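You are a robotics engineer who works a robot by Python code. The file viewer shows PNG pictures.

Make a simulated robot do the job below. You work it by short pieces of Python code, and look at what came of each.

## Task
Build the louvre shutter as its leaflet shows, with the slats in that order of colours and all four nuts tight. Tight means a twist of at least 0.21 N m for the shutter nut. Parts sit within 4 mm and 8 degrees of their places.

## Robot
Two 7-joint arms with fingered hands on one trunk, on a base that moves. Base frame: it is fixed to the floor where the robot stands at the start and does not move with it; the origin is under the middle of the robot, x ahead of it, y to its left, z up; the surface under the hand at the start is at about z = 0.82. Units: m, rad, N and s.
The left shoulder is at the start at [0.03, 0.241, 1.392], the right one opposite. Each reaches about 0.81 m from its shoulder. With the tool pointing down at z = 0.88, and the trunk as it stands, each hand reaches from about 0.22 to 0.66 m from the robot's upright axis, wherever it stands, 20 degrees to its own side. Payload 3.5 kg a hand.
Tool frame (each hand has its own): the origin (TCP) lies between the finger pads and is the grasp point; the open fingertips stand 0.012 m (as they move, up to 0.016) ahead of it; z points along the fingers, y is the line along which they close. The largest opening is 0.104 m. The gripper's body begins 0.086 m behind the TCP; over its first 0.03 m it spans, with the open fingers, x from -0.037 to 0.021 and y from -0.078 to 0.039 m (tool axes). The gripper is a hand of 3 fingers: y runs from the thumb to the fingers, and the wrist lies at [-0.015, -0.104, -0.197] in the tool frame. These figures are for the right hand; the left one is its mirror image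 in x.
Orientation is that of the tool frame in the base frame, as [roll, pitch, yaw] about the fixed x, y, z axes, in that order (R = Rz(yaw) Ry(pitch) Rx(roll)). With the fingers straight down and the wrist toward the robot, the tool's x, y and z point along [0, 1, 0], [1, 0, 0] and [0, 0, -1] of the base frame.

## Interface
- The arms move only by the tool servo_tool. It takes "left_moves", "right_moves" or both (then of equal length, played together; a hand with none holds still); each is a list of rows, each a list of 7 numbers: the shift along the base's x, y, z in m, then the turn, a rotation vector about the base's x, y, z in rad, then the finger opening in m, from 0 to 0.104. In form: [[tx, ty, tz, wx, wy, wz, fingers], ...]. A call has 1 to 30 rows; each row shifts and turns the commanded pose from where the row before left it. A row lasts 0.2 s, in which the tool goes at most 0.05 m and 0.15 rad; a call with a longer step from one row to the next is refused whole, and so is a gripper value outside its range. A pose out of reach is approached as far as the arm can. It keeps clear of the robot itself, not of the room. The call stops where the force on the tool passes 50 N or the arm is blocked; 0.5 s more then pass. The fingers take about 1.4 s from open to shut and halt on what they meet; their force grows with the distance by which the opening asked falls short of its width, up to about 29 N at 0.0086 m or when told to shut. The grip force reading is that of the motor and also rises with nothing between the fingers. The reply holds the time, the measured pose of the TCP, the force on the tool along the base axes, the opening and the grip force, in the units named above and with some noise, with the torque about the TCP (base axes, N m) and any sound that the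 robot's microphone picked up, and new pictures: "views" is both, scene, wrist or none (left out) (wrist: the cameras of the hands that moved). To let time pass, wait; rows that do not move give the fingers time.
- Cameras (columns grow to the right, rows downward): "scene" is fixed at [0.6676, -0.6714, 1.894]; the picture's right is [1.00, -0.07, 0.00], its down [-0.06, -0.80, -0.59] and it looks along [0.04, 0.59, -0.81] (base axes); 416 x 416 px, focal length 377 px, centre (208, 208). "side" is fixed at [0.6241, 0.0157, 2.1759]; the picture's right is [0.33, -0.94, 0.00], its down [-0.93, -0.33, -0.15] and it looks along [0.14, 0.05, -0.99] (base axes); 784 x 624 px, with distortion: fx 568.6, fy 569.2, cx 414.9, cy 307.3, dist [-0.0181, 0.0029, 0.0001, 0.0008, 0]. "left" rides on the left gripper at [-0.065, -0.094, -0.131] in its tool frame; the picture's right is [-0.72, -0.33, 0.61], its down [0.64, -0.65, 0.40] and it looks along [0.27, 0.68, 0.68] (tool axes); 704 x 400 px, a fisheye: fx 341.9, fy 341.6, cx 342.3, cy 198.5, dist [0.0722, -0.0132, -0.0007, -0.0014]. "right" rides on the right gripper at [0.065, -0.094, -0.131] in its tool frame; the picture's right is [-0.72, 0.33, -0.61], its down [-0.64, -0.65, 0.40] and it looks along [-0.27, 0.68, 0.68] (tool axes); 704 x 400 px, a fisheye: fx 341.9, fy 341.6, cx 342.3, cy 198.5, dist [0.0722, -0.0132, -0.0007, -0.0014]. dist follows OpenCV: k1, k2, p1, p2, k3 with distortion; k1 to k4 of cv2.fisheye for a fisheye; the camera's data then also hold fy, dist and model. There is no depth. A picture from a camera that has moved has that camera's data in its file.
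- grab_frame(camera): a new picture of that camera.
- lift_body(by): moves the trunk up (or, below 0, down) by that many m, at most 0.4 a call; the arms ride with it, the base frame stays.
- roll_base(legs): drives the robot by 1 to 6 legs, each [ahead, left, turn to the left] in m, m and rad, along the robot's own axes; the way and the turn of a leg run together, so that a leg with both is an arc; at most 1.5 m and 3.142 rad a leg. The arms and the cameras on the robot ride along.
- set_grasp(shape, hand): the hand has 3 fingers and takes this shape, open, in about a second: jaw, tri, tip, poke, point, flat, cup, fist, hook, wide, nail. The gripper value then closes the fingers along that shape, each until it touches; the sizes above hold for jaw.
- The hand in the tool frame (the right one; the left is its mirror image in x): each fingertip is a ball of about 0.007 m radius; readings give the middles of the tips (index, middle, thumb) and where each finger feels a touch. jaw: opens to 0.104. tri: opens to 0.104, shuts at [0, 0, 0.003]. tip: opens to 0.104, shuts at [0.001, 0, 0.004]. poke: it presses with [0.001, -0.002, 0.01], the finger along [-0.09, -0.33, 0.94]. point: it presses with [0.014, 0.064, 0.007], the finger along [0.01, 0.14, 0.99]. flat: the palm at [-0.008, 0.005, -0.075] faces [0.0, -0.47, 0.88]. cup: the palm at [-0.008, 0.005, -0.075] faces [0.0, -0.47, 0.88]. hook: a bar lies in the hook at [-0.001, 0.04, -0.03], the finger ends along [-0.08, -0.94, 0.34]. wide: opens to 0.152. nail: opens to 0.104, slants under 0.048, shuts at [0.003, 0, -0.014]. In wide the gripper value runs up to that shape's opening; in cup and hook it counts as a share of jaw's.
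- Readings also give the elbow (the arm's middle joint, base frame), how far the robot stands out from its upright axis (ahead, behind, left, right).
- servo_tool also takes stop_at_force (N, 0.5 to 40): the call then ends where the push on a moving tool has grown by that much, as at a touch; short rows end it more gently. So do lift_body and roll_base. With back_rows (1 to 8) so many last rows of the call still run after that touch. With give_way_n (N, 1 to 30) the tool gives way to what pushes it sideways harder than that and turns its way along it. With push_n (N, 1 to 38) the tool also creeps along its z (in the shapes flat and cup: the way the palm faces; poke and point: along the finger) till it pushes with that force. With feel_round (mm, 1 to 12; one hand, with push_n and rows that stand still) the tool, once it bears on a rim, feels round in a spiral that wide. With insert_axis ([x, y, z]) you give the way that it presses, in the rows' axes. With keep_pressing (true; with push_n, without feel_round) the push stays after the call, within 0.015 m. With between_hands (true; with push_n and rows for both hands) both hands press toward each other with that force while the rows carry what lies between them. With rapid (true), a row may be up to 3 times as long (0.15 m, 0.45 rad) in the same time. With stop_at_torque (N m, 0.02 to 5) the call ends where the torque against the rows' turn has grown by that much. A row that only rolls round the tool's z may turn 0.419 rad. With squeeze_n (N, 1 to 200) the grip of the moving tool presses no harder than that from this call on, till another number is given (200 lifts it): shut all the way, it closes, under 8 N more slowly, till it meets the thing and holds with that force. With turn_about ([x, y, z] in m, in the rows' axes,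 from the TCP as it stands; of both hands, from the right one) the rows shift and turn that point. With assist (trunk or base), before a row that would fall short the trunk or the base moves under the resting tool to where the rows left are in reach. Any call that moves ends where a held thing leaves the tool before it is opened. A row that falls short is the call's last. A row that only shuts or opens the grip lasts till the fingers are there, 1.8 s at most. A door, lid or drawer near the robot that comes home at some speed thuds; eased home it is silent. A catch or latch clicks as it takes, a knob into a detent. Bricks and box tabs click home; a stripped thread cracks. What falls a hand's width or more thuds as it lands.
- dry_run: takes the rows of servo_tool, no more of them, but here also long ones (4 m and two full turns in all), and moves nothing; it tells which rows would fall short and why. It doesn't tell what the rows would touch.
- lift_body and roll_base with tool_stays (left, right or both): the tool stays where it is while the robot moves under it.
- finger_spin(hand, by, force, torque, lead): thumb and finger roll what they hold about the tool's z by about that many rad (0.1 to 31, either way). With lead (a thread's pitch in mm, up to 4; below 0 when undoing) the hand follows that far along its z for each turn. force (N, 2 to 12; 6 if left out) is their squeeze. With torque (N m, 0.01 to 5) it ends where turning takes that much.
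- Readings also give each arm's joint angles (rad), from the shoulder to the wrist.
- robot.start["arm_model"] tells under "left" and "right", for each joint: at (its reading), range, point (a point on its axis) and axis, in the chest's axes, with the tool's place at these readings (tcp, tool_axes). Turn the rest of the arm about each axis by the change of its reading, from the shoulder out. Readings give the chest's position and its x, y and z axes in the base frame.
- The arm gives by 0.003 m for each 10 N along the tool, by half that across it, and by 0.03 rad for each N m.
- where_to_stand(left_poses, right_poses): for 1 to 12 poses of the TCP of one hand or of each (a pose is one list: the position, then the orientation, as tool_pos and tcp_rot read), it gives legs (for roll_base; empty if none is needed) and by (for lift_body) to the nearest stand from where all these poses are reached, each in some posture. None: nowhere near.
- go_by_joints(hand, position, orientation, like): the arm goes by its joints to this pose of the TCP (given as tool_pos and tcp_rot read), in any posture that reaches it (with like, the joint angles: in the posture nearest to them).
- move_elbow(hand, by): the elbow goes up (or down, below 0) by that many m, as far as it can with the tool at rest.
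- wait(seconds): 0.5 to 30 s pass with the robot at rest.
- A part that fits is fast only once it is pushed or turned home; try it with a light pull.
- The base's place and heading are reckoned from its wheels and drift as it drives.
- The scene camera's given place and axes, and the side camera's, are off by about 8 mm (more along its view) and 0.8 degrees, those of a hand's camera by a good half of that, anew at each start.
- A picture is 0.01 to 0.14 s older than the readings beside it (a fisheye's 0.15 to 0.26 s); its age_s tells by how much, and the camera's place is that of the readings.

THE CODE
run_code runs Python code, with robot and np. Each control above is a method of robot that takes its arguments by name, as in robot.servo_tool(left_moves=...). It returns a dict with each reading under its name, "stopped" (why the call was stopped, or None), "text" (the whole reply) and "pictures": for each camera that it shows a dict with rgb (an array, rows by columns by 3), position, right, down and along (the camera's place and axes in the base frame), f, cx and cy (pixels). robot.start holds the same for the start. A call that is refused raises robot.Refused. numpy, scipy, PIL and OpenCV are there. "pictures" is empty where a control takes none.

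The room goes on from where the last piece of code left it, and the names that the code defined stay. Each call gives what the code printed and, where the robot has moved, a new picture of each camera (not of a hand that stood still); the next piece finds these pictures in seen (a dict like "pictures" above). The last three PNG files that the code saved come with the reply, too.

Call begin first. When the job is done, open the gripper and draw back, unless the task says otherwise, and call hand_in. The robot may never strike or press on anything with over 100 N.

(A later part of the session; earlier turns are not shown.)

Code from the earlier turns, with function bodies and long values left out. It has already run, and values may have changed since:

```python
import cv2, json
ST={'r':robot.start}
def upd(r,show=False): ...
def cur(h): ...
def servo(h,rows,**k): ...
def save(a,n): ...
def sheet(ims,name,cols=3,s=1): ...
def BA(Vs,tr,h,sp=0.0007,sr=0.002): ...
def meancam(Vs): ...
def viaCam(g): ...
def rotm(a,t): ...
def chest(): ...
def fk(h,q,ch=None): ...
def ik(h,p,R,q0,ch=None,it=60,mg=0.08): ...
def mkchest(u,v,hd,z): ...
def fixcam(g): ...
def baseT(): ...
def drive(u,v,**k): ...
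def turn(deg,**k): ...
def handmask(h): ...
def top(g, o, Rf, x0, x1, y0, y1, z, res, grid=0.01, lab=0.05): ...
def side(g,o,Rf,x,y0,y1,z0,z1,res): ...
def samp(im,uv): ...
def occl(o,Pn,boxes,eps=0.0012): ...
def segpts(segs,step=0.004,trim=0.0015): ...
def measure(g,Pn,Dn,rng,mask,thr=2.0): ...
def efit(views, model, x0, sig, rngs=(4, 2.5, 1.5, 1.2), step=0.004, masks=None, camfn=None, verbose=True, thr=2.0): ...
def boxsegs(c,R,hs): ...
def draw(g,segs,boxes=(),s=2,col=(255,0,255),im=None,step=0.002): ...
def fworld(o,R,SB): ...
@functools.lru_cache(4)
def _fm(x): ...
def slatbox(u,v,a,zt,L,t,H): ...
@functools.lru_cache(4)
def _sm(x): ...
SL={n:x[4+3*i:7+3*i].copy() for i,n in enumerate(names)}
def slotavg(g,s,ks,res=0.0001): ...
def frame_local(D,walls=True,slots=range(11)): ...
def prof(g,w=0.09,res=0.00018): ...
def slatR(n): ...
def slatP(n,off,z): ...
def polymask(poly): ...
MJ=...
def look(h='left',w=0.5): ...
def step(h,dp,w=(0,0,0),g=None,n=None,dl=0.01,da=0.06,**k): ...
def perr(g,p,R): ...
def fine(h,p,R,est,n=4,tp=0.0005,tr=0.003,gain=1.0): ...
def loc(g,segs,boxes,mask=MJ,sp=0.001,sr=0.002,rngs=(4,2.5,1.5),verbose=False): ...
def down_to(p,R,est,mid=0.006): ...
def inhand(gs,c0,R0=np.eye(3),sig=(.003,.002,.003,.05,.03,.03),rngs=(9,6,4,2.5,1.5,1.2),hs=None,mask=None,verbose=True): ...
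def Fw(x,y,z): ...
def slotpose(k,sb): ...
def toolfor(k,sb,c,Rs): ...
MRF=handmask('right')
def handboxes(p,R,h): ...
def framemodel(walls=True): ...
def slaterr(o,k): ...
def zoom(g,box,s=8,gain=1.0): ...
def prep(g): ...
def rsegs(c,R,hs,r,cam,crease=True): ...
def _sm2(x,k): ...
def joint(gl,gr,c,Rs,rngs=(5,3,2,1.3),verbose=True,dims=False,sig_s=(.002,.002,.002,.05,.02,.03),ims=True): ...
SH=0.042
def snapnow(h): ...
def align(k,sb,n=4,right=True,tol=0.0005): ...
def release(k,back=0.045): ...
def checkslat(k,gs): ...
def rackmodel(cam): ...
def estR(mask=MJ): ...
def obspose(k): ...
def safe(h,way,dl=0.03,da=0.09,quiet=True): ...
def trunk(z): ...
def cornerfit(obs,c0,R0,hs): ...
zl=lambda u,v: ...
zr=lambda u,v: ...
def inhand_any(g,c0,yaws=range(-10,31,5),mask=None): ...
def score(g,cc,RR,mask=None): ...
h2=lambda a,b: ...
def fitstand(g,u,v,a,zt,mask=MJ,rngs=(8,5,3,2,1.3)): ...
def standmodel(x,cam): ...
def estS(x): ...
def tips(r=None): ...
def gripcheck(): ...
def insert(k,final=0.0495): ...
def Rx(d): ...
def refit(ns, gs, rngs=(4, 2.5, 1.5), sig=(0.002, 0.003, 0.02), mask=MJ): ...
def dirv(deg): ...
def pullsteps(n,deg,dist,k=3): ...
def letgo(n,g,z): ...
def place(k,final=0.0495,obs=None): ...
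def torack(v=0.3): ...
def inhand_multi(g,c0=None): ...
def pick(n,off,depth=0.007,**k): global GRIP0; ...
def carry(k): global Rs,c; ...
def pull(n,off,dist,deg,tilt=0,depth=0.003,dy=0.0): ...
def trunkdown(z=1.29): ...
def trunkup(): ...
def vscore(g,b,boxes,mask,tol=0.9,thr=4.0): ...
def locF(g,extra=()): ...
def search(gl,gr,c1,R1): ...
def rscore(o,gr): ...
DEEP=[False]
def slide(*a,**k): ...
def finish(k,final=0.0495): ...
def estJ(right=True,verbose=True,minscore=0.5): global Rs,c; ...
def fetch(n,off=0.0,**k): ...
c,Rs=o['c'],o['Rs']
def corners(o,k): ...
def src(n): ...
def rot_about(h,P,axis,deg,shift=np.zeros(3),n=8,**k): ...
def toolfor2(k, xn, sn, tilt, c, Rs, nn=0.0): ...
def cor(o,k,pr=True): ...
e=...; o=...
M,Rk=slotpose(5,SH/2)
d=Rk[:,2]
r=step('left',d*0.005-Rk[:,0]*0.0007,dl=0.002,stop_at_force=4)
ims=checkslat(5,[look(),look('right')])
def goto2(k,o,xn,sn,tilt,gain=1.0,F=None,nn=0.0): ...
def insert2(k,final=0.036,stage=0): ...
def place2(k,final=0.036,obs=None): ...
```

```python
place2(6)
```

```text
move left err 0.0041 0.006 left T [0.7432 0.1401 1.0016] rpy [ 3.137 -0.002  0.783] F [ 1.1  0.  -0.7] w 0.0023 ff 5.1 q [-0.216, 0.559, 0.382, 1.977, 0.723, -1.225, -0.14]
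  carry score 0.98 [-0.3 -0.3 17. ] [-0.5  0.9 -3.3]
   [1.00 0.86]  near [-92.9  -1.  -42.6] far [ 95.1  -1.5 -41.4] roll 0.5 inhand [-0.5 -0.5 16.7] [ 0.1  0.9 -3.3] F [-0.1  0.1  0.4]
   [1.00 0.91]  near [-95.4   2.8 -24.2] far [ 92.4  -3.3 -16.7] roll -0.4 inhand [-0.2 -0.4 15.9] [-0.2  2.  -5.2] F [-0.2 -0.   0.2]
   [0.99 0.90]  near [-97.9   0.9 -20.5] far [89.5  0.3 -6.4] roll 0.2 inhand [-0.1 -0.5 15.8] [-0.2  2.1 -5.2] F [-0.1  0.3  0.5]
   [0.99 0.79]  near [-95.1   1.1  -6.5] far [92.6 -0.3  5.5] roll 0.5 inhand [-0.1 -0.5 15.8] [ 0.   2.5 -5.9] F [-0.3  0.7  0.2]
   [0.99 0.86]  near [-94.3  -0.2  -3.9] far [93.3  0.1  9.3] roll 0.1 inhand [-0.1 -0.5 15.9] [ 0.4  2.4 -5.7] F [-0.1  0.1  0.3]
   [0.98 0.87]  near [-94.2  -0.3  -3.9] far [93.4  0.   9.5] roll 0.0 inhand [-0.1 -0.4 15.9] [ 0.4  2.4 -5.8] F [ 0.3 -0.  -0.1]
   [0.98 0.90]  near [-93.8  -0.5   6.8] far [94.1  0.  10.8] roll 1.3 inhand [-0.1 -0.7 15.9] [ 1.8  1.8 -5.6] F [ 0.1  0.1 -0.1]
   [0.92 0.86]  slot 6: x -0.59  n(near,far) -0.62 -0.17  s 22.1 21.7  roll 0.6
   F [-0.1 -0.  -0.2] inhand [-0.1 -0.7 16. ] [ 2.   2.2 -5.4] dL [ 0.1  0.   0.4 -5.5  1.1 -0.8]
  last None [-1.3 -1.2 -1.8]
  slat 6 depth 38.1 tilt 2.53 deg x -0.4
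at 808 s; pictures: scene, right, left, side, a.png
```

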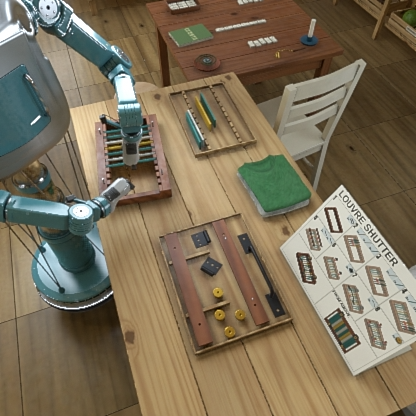

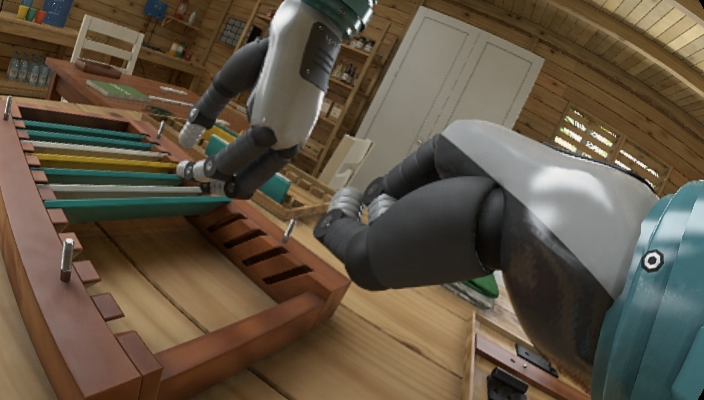

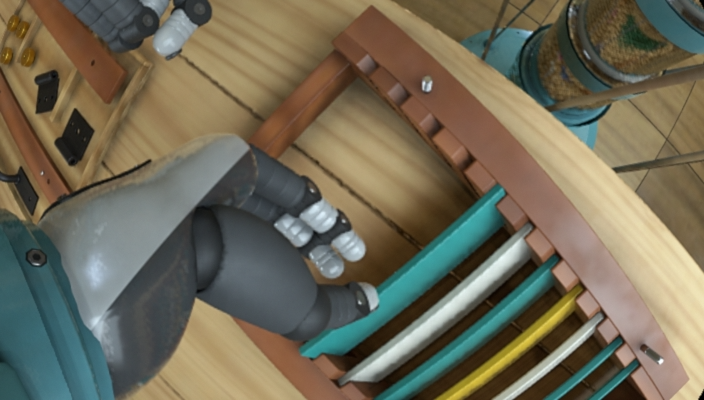

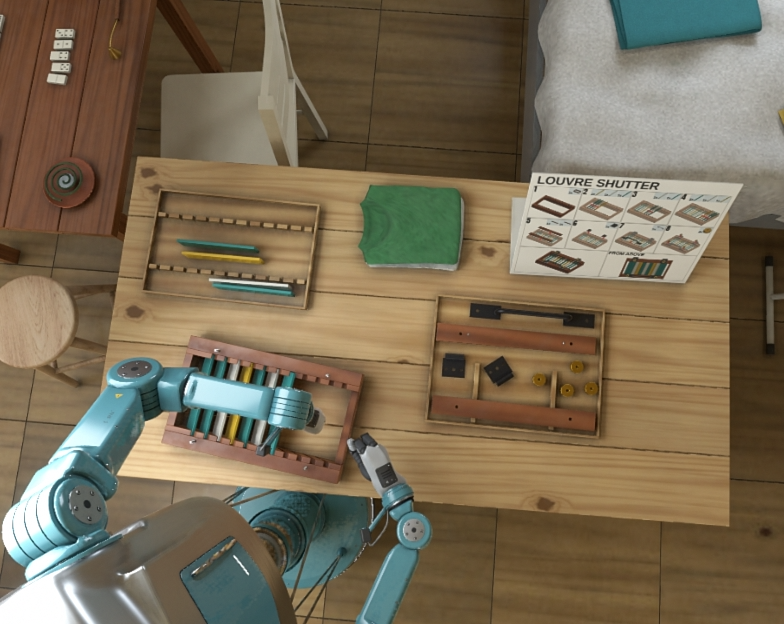

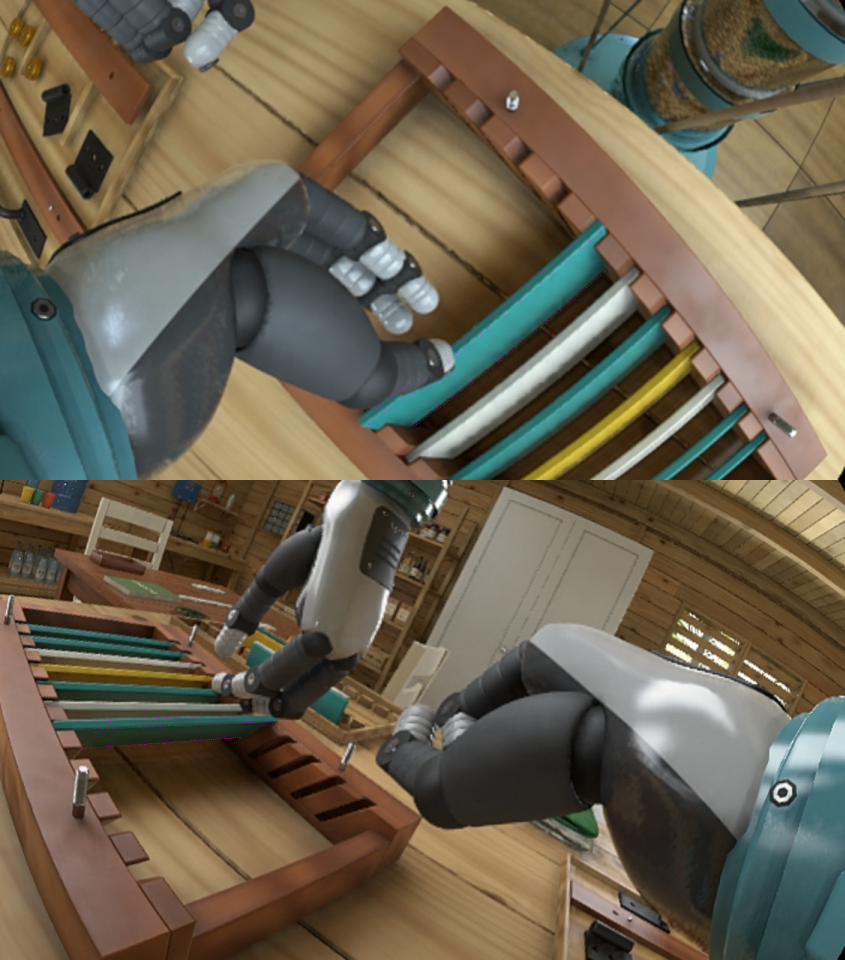

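```python
def estF(h='left'):
    g=look(h);S,B=framemodel();o_='right' if h=='left' else 'left'
    return loc(g,S,B+handboxes(*cur(o_),o_),mask=MJ if h=='left' else MRF)
def pushhome(k,x,s0,lean=0,F=3.0):
    M,Rk=slotpose(k,SH/2);R=Rk@Rx(lean)
    P=lambda s:M+Rk@np.array([x,0,s-SH])-R@np.array([0,0,0.009])
    servo('left',[[0,0,0,0,0,0,0.0]],squeeze_n=6)
    safe('left',[(P(s0-0.02)+[0,0,0.015],R),(P(s0-0.012),R)])
    g=fine('left',P(s0-0.008),R,estF,n=1,tp=0.001,tr=0.01)
    dp,w=perr(g,P(0.0485),R);r=step('left',dp,dl=0.002,stop_at_force=F)
    g=estF();print('  pushed to s %.1f'%(48.5-(perr(g,P(0.0485),R)[0]@Rk[:,2])*1000),r['stopped'],(Rk.T@np.array(ST['r']['left_mean force'])).round(1),tips())
    step('left',-Rk[:,2]*0.02,dl=0.005);step('left',-Rk[:,2]*0.02+[0,0,0.03]-Rk[:,0]*x,dl=0.015,g=0.014)
    ims=checkslat(k,[look(),look('right')]);sheet(ims,'a.png',1,0.6)
pushhome(6,0.045,0.034)
```

```text
fine 0 [ 0.73  4.31 -3.39] [ 4.2  1.8 -0.8] dx [ 0.4  0.  -0.4 -2.9 -1.7 -1.4]
  fine 1 [ 0.41 -1.07 -0.17] [ 4.2  1.7 -0.9] dx [ 0.3 -0.4 -0.2 -2.7 -0.7 -2.8]
STOPPED: stopped in row 12 (left hand): the force on the tool changed by as much as was asked; the commanded pose now lies on the row's line, as far along as the tool got
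  pushed to s 45.1 stopped in row 12 (left hand): the force on the tool changed by as much as was asked; the commanded pose now lies on the row's line, as far along as the tool got [-0.2  0.3 -1.2] ff 6.6 tips [[-5.4, 5.4], [10.8, 2.5], [0.2, -3.8]] yaw~-10.1
  slat 6 depth 47.3 tilt -0.92 deg x 0.0
at 820 s; pictures: scene, left, side, a.png
```

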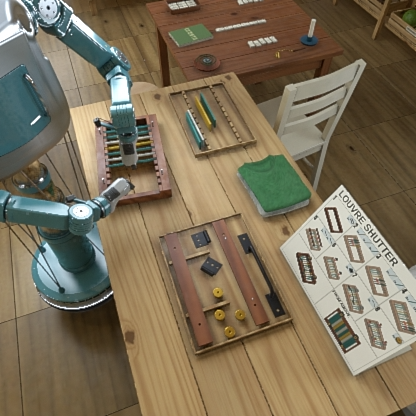

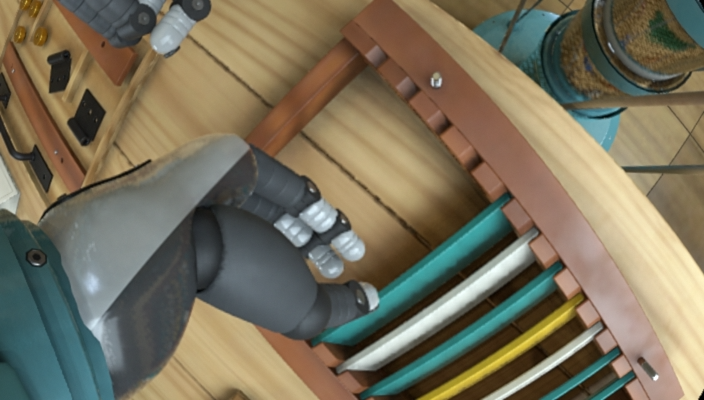

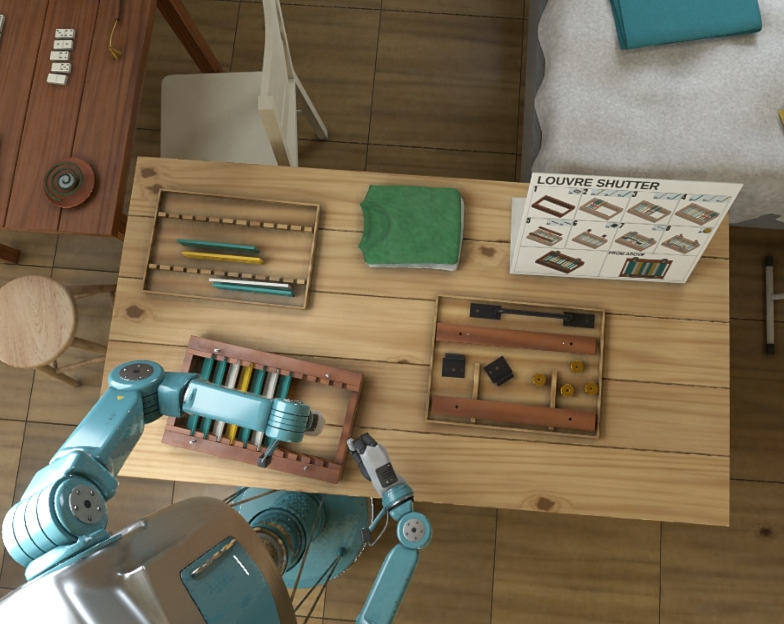

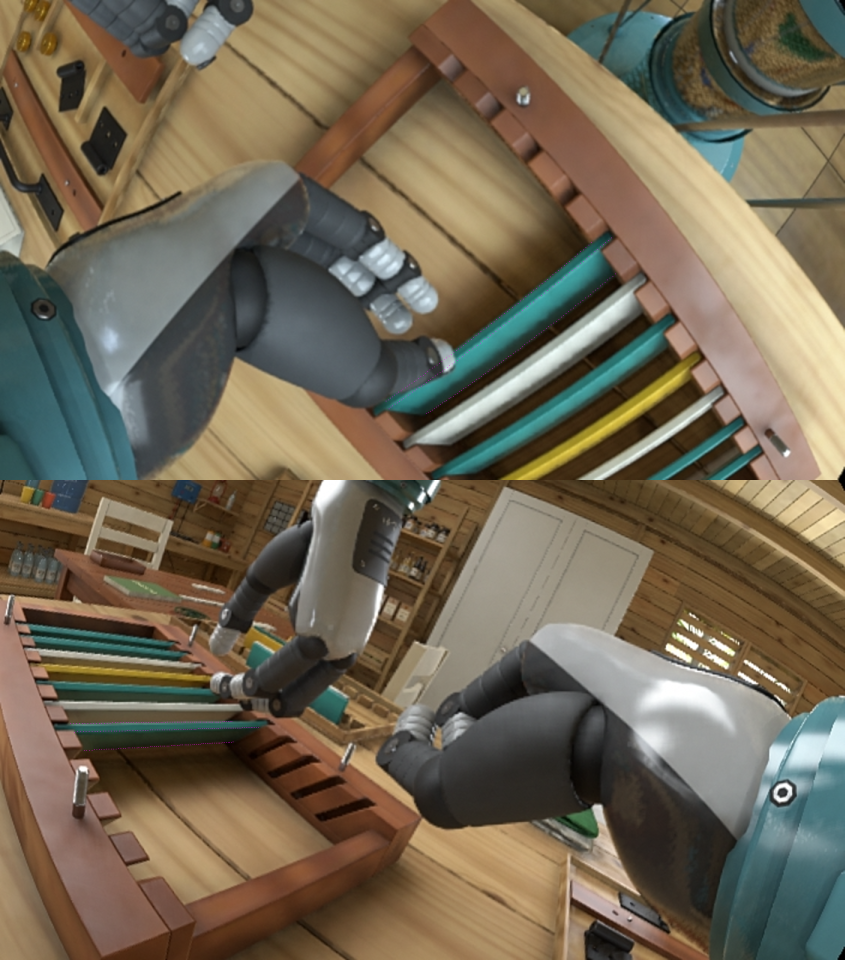

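```python
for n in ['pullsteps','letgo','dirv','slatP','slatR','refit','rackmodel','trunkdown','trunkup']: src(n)
torack(0.26)
upd(robot.set_grasp(shape='tip',hand='left'));servo('left',[[0,0,0,0,0,0,0.014]]);upd(robot.wait(seconds=0.5))
print(ST['r']['left_fingertips'])
safe('left',[(slatP('F',-0.087,0.93),slatR('F'))])
g=look();refit(['E','F'],[g])
S,B=rackmodel(g['position']);save(draw(g,S,B),'a.png')
```

```text
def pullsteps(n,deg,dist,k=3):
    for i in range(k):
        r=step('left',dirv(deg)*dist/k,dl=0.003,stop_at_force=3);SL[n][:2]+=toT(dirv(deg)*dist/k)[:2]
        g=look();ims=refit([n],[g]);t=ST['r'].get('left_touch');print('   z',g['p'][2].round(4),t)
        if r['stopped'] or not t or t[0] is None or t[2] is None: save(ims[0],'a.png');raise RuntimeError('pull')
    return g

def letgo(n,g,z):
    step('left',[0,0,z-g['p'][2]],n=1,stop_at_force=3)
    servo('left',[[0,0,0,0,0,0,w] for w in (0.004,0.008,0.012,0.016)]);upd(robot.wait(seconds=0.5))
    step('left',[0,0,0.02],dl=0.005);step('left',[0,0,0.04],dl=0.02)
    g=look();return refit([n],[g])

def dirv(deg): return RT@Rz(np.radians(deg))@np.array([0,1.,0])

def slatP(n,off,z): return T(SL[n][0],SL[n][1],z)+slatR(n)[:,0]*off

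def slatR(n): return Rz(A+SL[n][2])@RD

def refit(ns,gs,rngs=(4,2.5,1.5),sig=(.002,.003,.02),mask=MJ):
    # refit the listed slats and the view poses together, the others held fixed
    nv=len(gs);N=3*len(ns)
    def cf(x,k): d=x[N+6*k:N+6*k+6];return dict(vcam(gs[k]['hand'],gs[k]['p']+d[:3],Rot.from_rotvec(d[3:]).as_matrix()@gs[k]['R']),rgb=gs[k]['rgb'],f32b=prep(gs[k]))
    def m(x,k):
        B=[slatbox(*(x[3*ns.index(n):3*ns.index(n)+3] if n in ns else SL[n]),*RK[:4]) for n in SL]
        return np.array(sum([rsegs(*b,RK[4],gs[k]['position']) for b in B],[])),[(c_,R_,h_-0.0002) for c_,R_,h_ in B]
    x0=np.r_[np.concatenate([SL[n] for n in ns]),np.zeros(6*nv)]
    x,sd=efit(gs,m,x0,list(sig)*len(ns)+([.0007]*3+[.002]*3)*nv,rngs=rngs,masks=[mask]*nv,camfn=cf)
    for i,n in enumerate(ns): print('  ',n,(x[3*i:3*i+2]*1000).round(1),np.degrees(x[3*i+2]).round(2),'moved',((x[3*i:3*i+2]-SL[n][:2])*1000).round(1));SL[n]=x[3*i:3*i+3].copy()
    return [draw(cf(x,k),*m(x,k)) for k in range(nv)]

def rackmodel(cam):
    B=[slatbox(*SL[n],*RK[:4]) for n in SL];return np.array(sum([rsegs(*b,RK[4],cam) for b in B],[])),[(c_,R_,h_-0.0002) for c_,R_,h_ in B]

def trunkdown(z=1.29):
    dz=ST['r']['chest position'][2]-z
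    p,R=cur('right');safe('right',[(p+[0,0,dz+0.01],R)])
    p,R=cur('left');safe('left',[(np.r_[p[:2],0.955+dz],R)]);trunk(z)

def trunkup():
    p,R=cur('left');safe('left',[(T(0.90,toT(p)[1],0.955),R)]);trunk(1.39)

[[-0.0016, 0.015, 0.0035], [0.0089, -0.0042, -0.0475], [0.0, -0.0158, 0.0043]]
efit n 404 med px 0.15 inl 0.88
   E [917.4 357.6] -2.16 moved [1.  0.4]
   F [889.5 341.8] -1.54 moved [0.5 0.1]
at 831 s; pictures: scene, left, side, a.png
```

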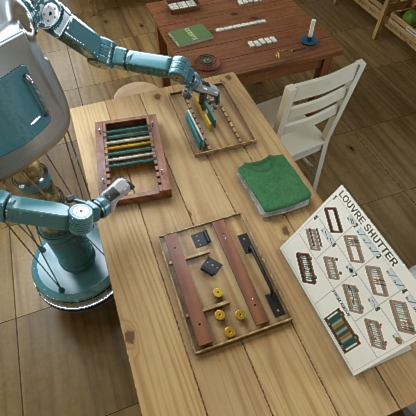

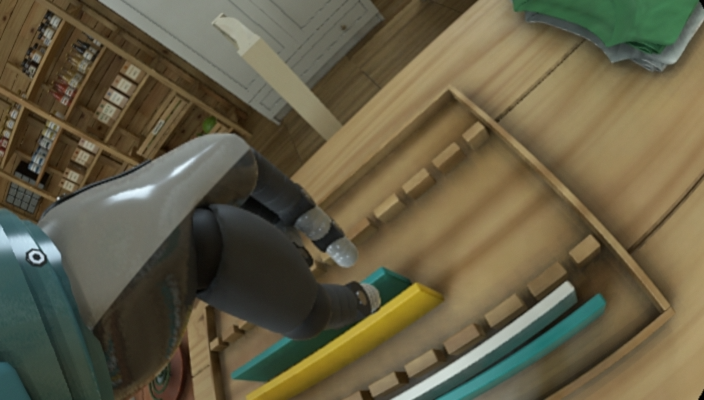

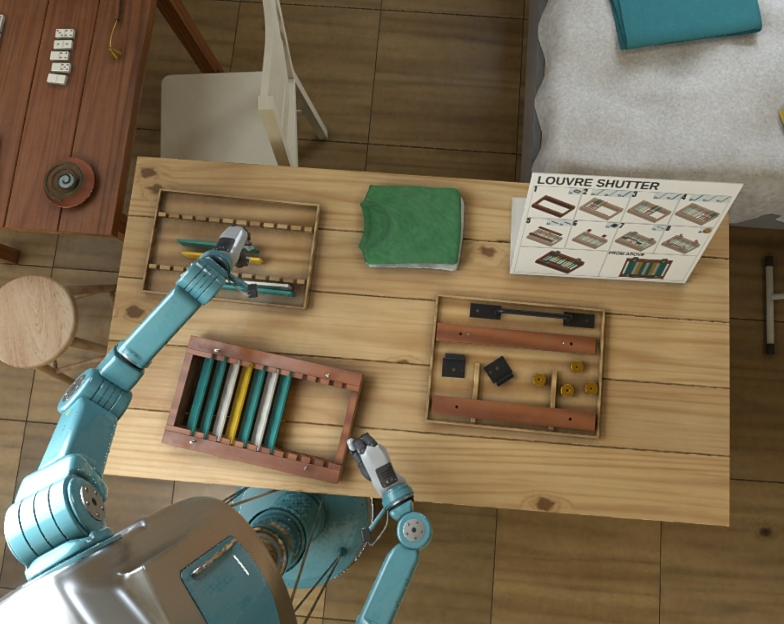

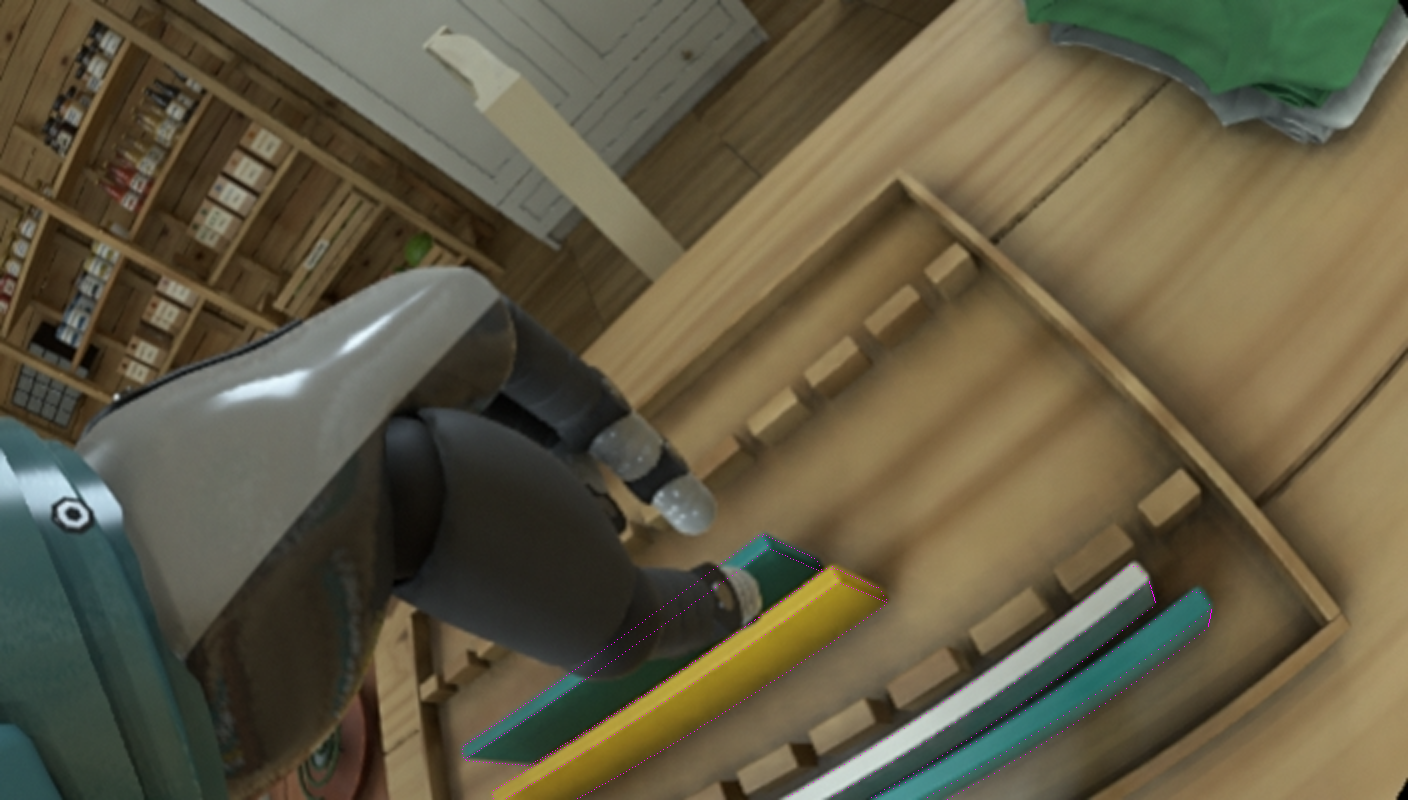

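```python
ims=pull('F',-0.088,-0.104,-1.5,depth=0.002)
save(cv2.resize(ims[0],None,fx=0.7,fy=0.7,interpolation=cv2.INTER_AREA),'a.png')
```

```text
fine 0 [  1.3    0.6  -12.24] [ 0.3 -2.3  4.7] dx [-0.1 -0.   1.9  0.2  0.   0.5]
  fine 1 [-1.12  0.35 -0.57] [ 0.3 -3.1 -4.8] dx [-0.1  0.1  0.7 -0.3  0.1  0.1]
  fine 2 [-0.25  0.18 -0.43] [3.1 5.1 4.3] dx [-0.   0.5  0.8  0.3  1.3  0.6]
  at mid [ 0.28  1.36 -5.4 ] [ 0.6 -2.4 -4.5]
  at end [ 0.96 -0.1  -0.2 ] [-0.4 -2.9  3.8]
[-0.13  0.37  0.62]
1.9 [[-0.001, 0.0041, 0.0045], None, [0.0008, -0.0033, 0.0029]]
efit n 267 med px 0.18 inl 0.80
   F [887.4 304.6] -2.5 moved [-1.1 -2.5]
   z 0.8647 [[-0.0011, 0.0043, 0.0038], None, [-0.001, -0.0027, 0.0025]]
efit n 208 med px 0.18 inl 0.80
   F [886.2 269.2] -2.19 moved [-0.3 -0.8]
   z 0.8643 [[-0.0011, 0.0042, 0.0041], None, [-0.0015, -0.0032, 0.0046]]
efit n 164 med px 0.16 inl 0.76
   F [885.9 233.8] -2.9 moved [ 0.6 -0.7]
   z 0.8647 [[-0.0019, 0.0044, 0.0043], None, [-0.0008, -0.0028, 0.0046]]
efit n 236 med px 0.28 inl 0.74
   F [884.9 233.9] -2.1 moved [-1.   0.1]
at 858 s; pictures: scene, left, side, a.png
```

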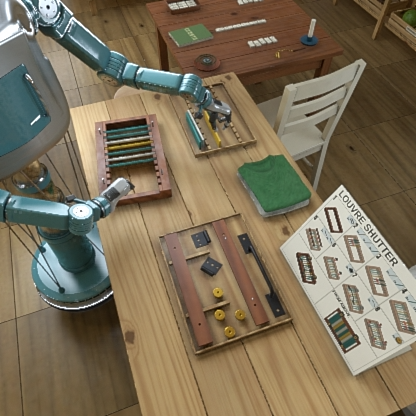

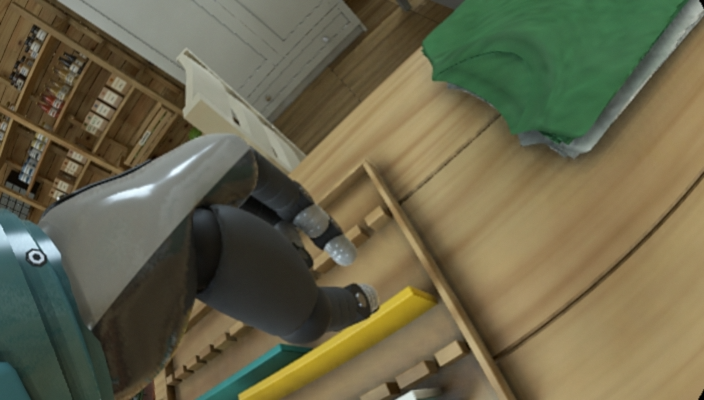

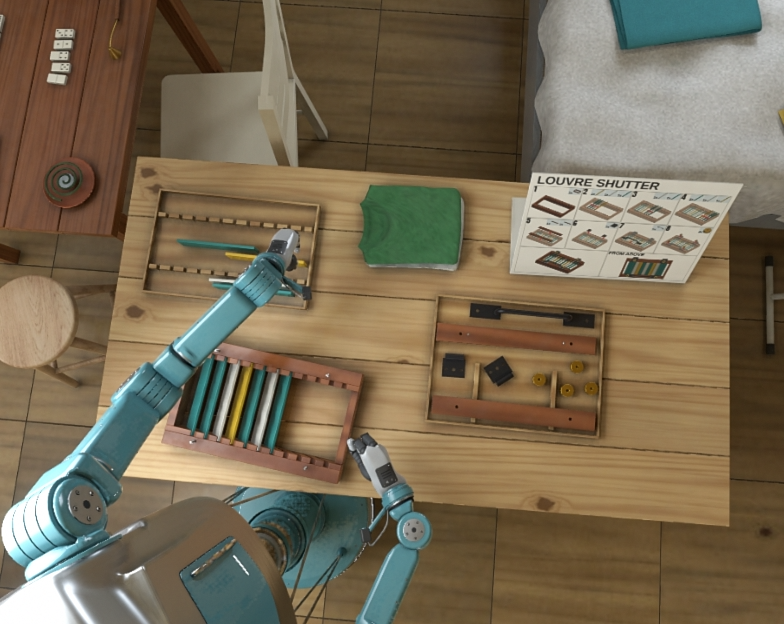

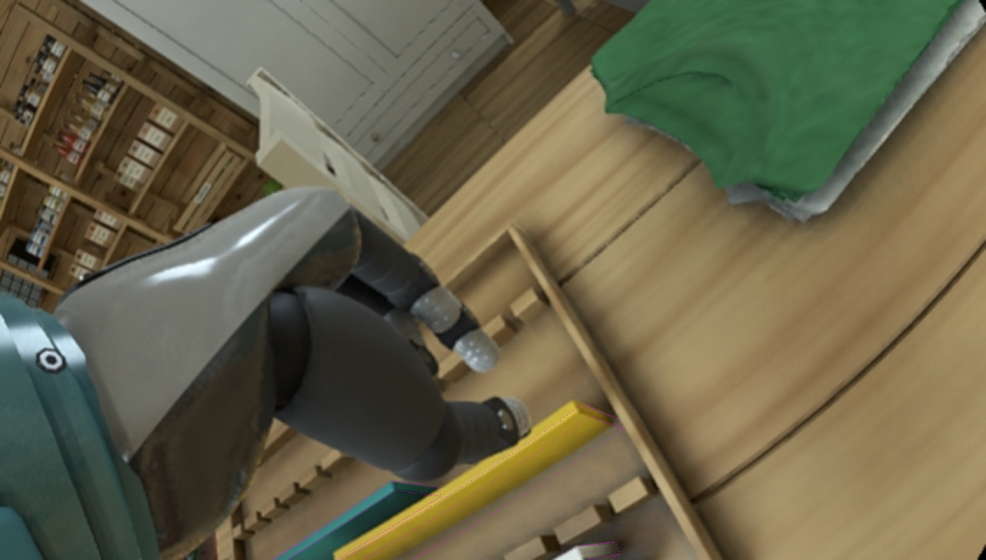

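```python
def fetch2(n,off=0.0,**k):
    p=slatP(n,off,0.94);safe('left',[(p,slatR(n))])
    if ST['r']['left_shape']!='jaw': upd(robot.set_grasp(shape='jaw',hand='left'))
    servo('left',[[0,0,0,0,0,0,0.016]]);g=look();refit([n],[g])
    g,im=pick(n,off,sq=4.5,**k);save(cv2.resize(im,None,fx=0.6,fy=0.6,interpolation=cv2.INTER_AREA),'b.png')
fetch2('F',0.0,depth=0.006)
```

```text
efit n 403 med px 0.16 inl 0.79
   F [884.  232.8] -3.03 moved [-0.9 -1.1]
  fine 0 [-0.45 -2.39 -5.71] [-3.5 -0.9  8.8] dx [-0.5  0.7  0.8 -0.1  0.1 -0.4]
  fine 1 [-0.03 -0.99 -0.05] [-4.  -0.5 -0.5] dx [-0.1 -0.9  1.3  0.   1.2 -0.4]
  fine 2 [0.08 0.39 0.01] [7.7 4.4 0.2] dx [ 0.3  0.6  1.6  0.9 -0.1 -0.7]
  at mid [ 0.38  0.77 -4.77] [-7.2 -3.6 -0. ]
  at end [ 0.13 -0.55 -1.47] [ 8.5  5.6 -1.3]
  grip ff 4.6 tips [[-6.9, 7.5], [11.3, 7.9], [0.0, -9.1]] yaw~1.3
  picked score 0.84 [ 0.6 -1.5 12.9] [-4.4  0.2  0.8] ff 4.8 tips [[-6.9, 7.5], [10.9, 8.8], [0.0, -9.1]] yaw~4.2
at 874 s; pictures: scene, left, side, b.png
```

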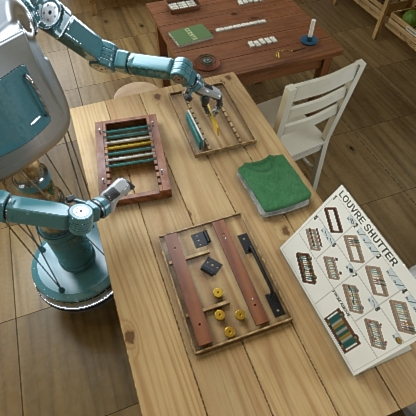

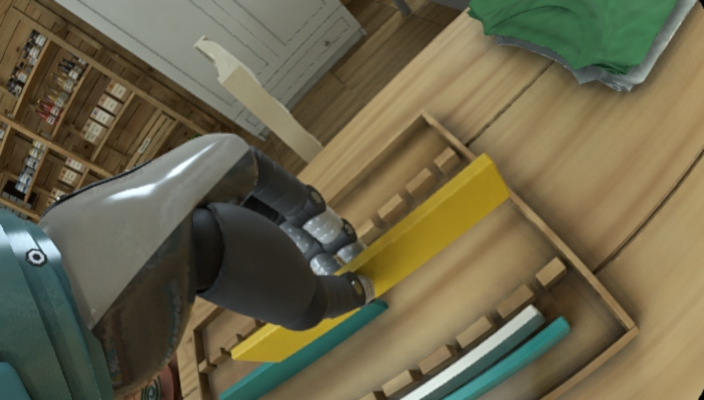

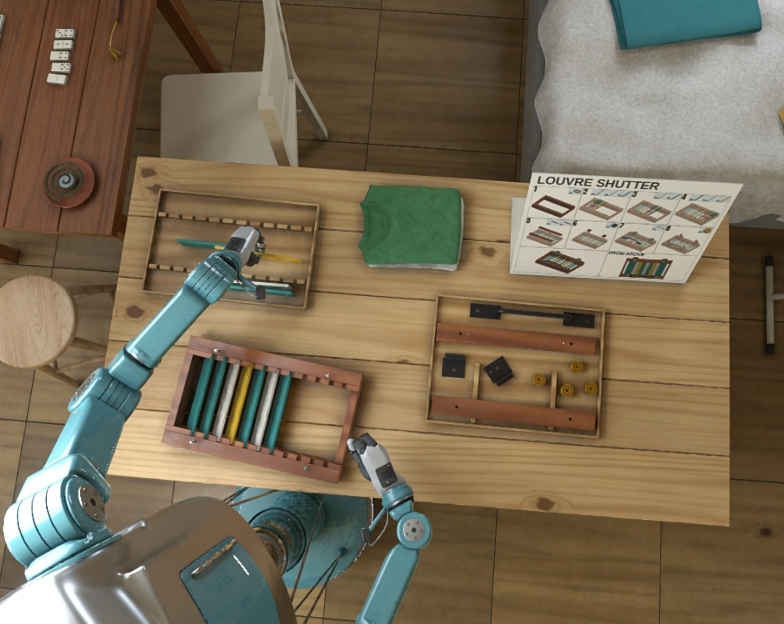

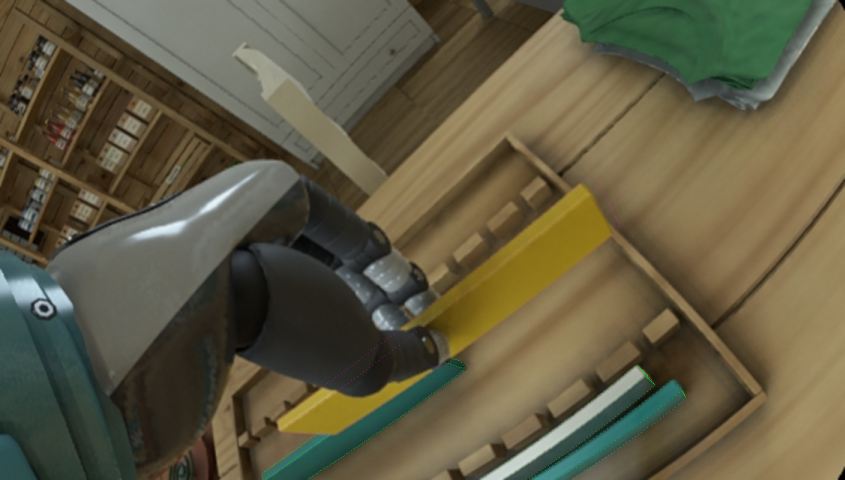

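```python
step('left',[0,0,0.03],dl=0.02)
safe('right',[obspose(7)])
carry(7)
o=estJ(verbose=True);e=cor(o,7);sheet(o['ims'],'a.png',1,0.8)
```

```text
carry score 0.85 [-0.6 -1.1 13. ] [-4.  -0.7  1.1]
efit n 1233 med px 0.22 inl 0.83
  inhand c [-0.24 -1.29 12.73] rot [-3.55 -1.13  1.22] sd [0.15 0.08 0.13 1.35 1.65 1.01] dL [-0.3 -0.1 -0.3  2.  -2.2 -0.7] dR [ 0.  -0.   0.  -0.   0.1  0.1] 
efit n 1276 med px 0.21 inl 0.85
  inhand c [ 4.25  0.28 15.21] rot [-3.09 -1.9   1.69] sd [0.05 0.07 0.12 1.22 1.35 0.8 ] dL [-0.4  0.1 -0.3  1.2 -3.  -0.8] dR [ 0.1 -0.1 -0.1  0.2  0.1  0.2] 
efit n 1277 med px 0.21 inl 0.84
  inhand c [ 4.25  0.28 15.22] rot [-3.09 -1.89  1.69] sd [0.05 0.07 0.12 1.22 1.36 0.8 ] dL [-0.4  0.1 -0.3  1.2 -3.  -0.8] dR [ 0.1 -0.  -0.1  0.2  0.   0.2] 
   [0.97 0.84]  near [-90.4   1.9 -40.2] far [ 97.5   3.4 -38. ] roll 1.2 inhand [ 4.2  0.3 15.2] [-3.1 -1.9  1.7] F [-0.1  0.4  0.4]
at 883 s; pictures: scene, right, left, side, a.png
```

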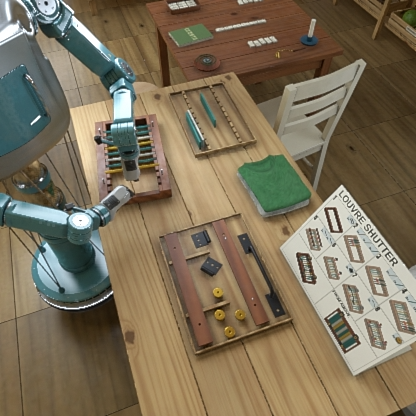

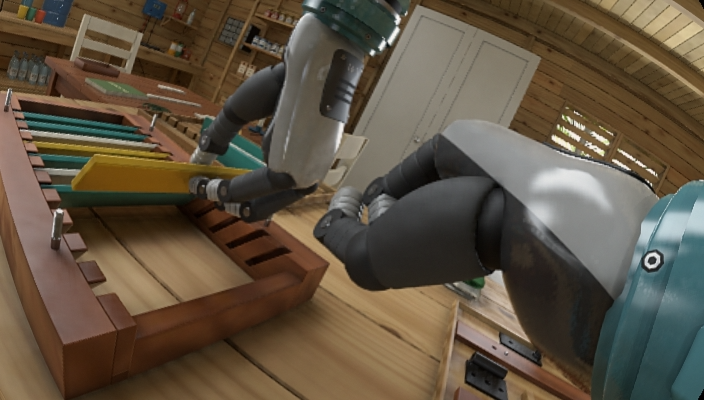

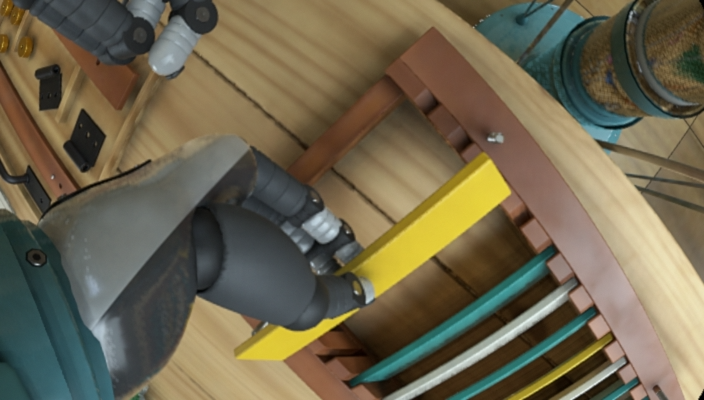

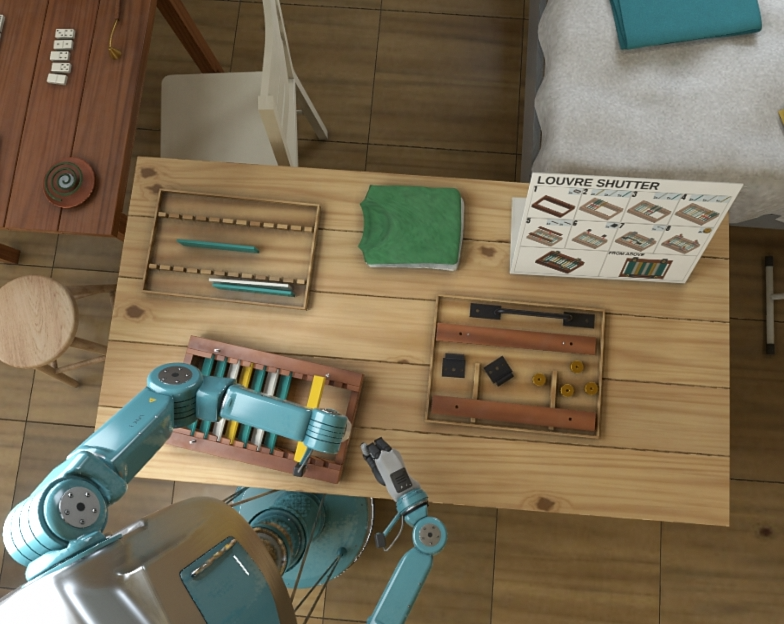

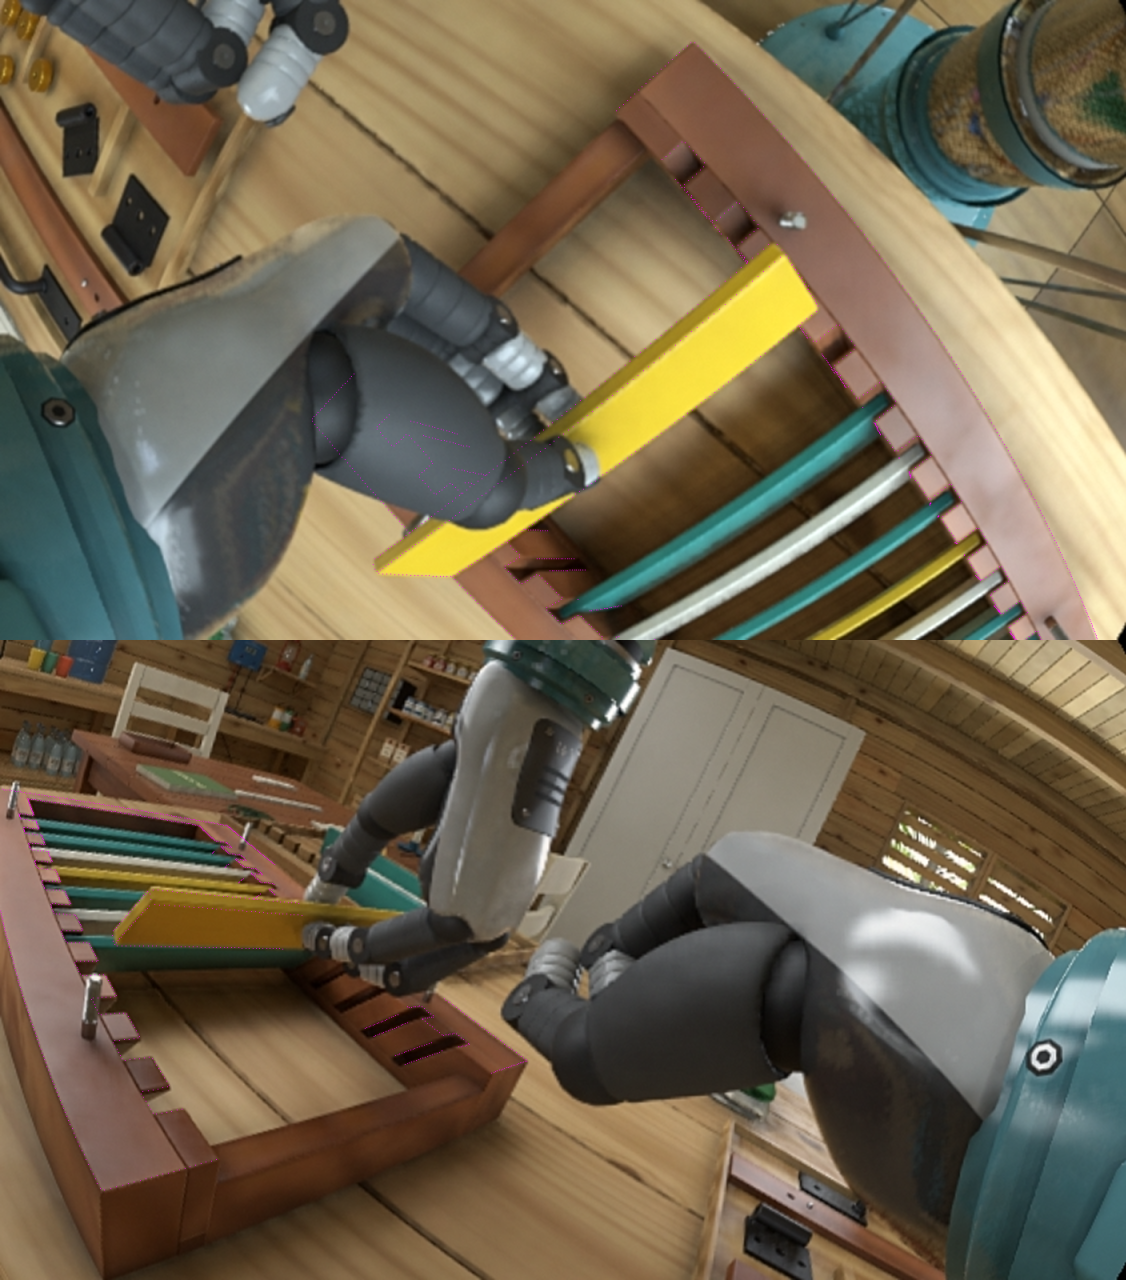

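```python
insert2(7,0.048)
```

```text
[0.97 0.88]  near [-90.1   1.7 -40.3] far [ 97.8   3.4 -37.8] roll 1.1 inhand [ 4.3  0.3 15.3] [-3.1 -1.9  1.7] F [0.3 0.3 0.2]
   [0.97 0.75]  near [-96.2  -1.6 -24.4] far [ 91.3  -2.1 -10.4] roll -0.2 inhand [ 4.3  0.2 15.1] [-3.  -1.9  1.7] F [-0.3 -0.   0.1]
   [0.97 0.72]  near [-96.9  -0.4 -19.2] far [90.7 -0.1 -6.8] roll 0.2 inhand [ 4.4  0.1 15. ] [-3.  -1.9  1.7] F [ 0.5 -0.   0.2]
   [0.95 0.73]  near [-95.5   1.6  -5. ] far [92.2 -1.1  5.3] roll -1.4 inhand [ 4.2  0.2 14.9] [-4.1 -0.8  1. ] F [0.2 0.2 0.3]
   [0.99 0.75]  near [-93.7  -2.2  -4.6] far [93.8 -1.   8.9] roll 4.0 inhand [ 4.1 -0.4 15.5] [-0.4 -0.9  1.2] F [0.  0.1 0.2]
   [0.98 0.90]  near [-93.6  -1.8  -4.3] far [93.9 -1.1  9.2] roll 0.5 inhand [ 4.  -0.3 15.7] [-0.4 -1.   1.4] F [0.2 0.3 0.2]
   [0.98 0.84]  near [-94.    0.5  -4.6] far [93.5 -0.6  9. ] roll 0.6 inhand [ 4.  -0.5 15.6] [ 0.2 -1.   0.7] F [-0.1  0.1  0.4]
   [0.97 0.87]  near [-93.6  -0.3   7.1] far [94.3 -0.5 11.2] roll 0.9 inhand [ 3.8 -0.5 15.9] [ 0.9 -1.5  1.4] F [ 0.1 -0.2  0.2]
STOPPED: stopped in row 6 (left hand): the force on the tool changed by as much as was asked; the commanded pose now lies on the row's line, as far along as the tool got
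   [0.74 0.82]  slot 7: x -0.71  n(near,far) 0.14 -0.15  s 12.3 20.6  roll -0.0
   F [ 2.4  0.3 -0.3] inhand [ 3.8 -0.8 15.7] [-0.3 -3.8  1.2] dL [ 0.2 -0.3 -0.1 -3.7  0.9 -2.2]
Traceback (most recent call last):
  File "code96", line 1, in <module>
    insert2(7,0.048)
    ~~~~~~~^^^^^^^^^
  File "code89", line 25, in insert2
    if e[:,2].min()<min(0.022,final)-0.005 or o['rscore']<0.6: sheet(o['ims'],'a.png',1);raise RuntimeError('not sliding')
                                                                                         ^^^^^^^^^^^^^^^^^^^^^^^^^^^^^^^^^
RuntimeError: not sliding
at 897 s; pictures: scene, left, side, a.png
```

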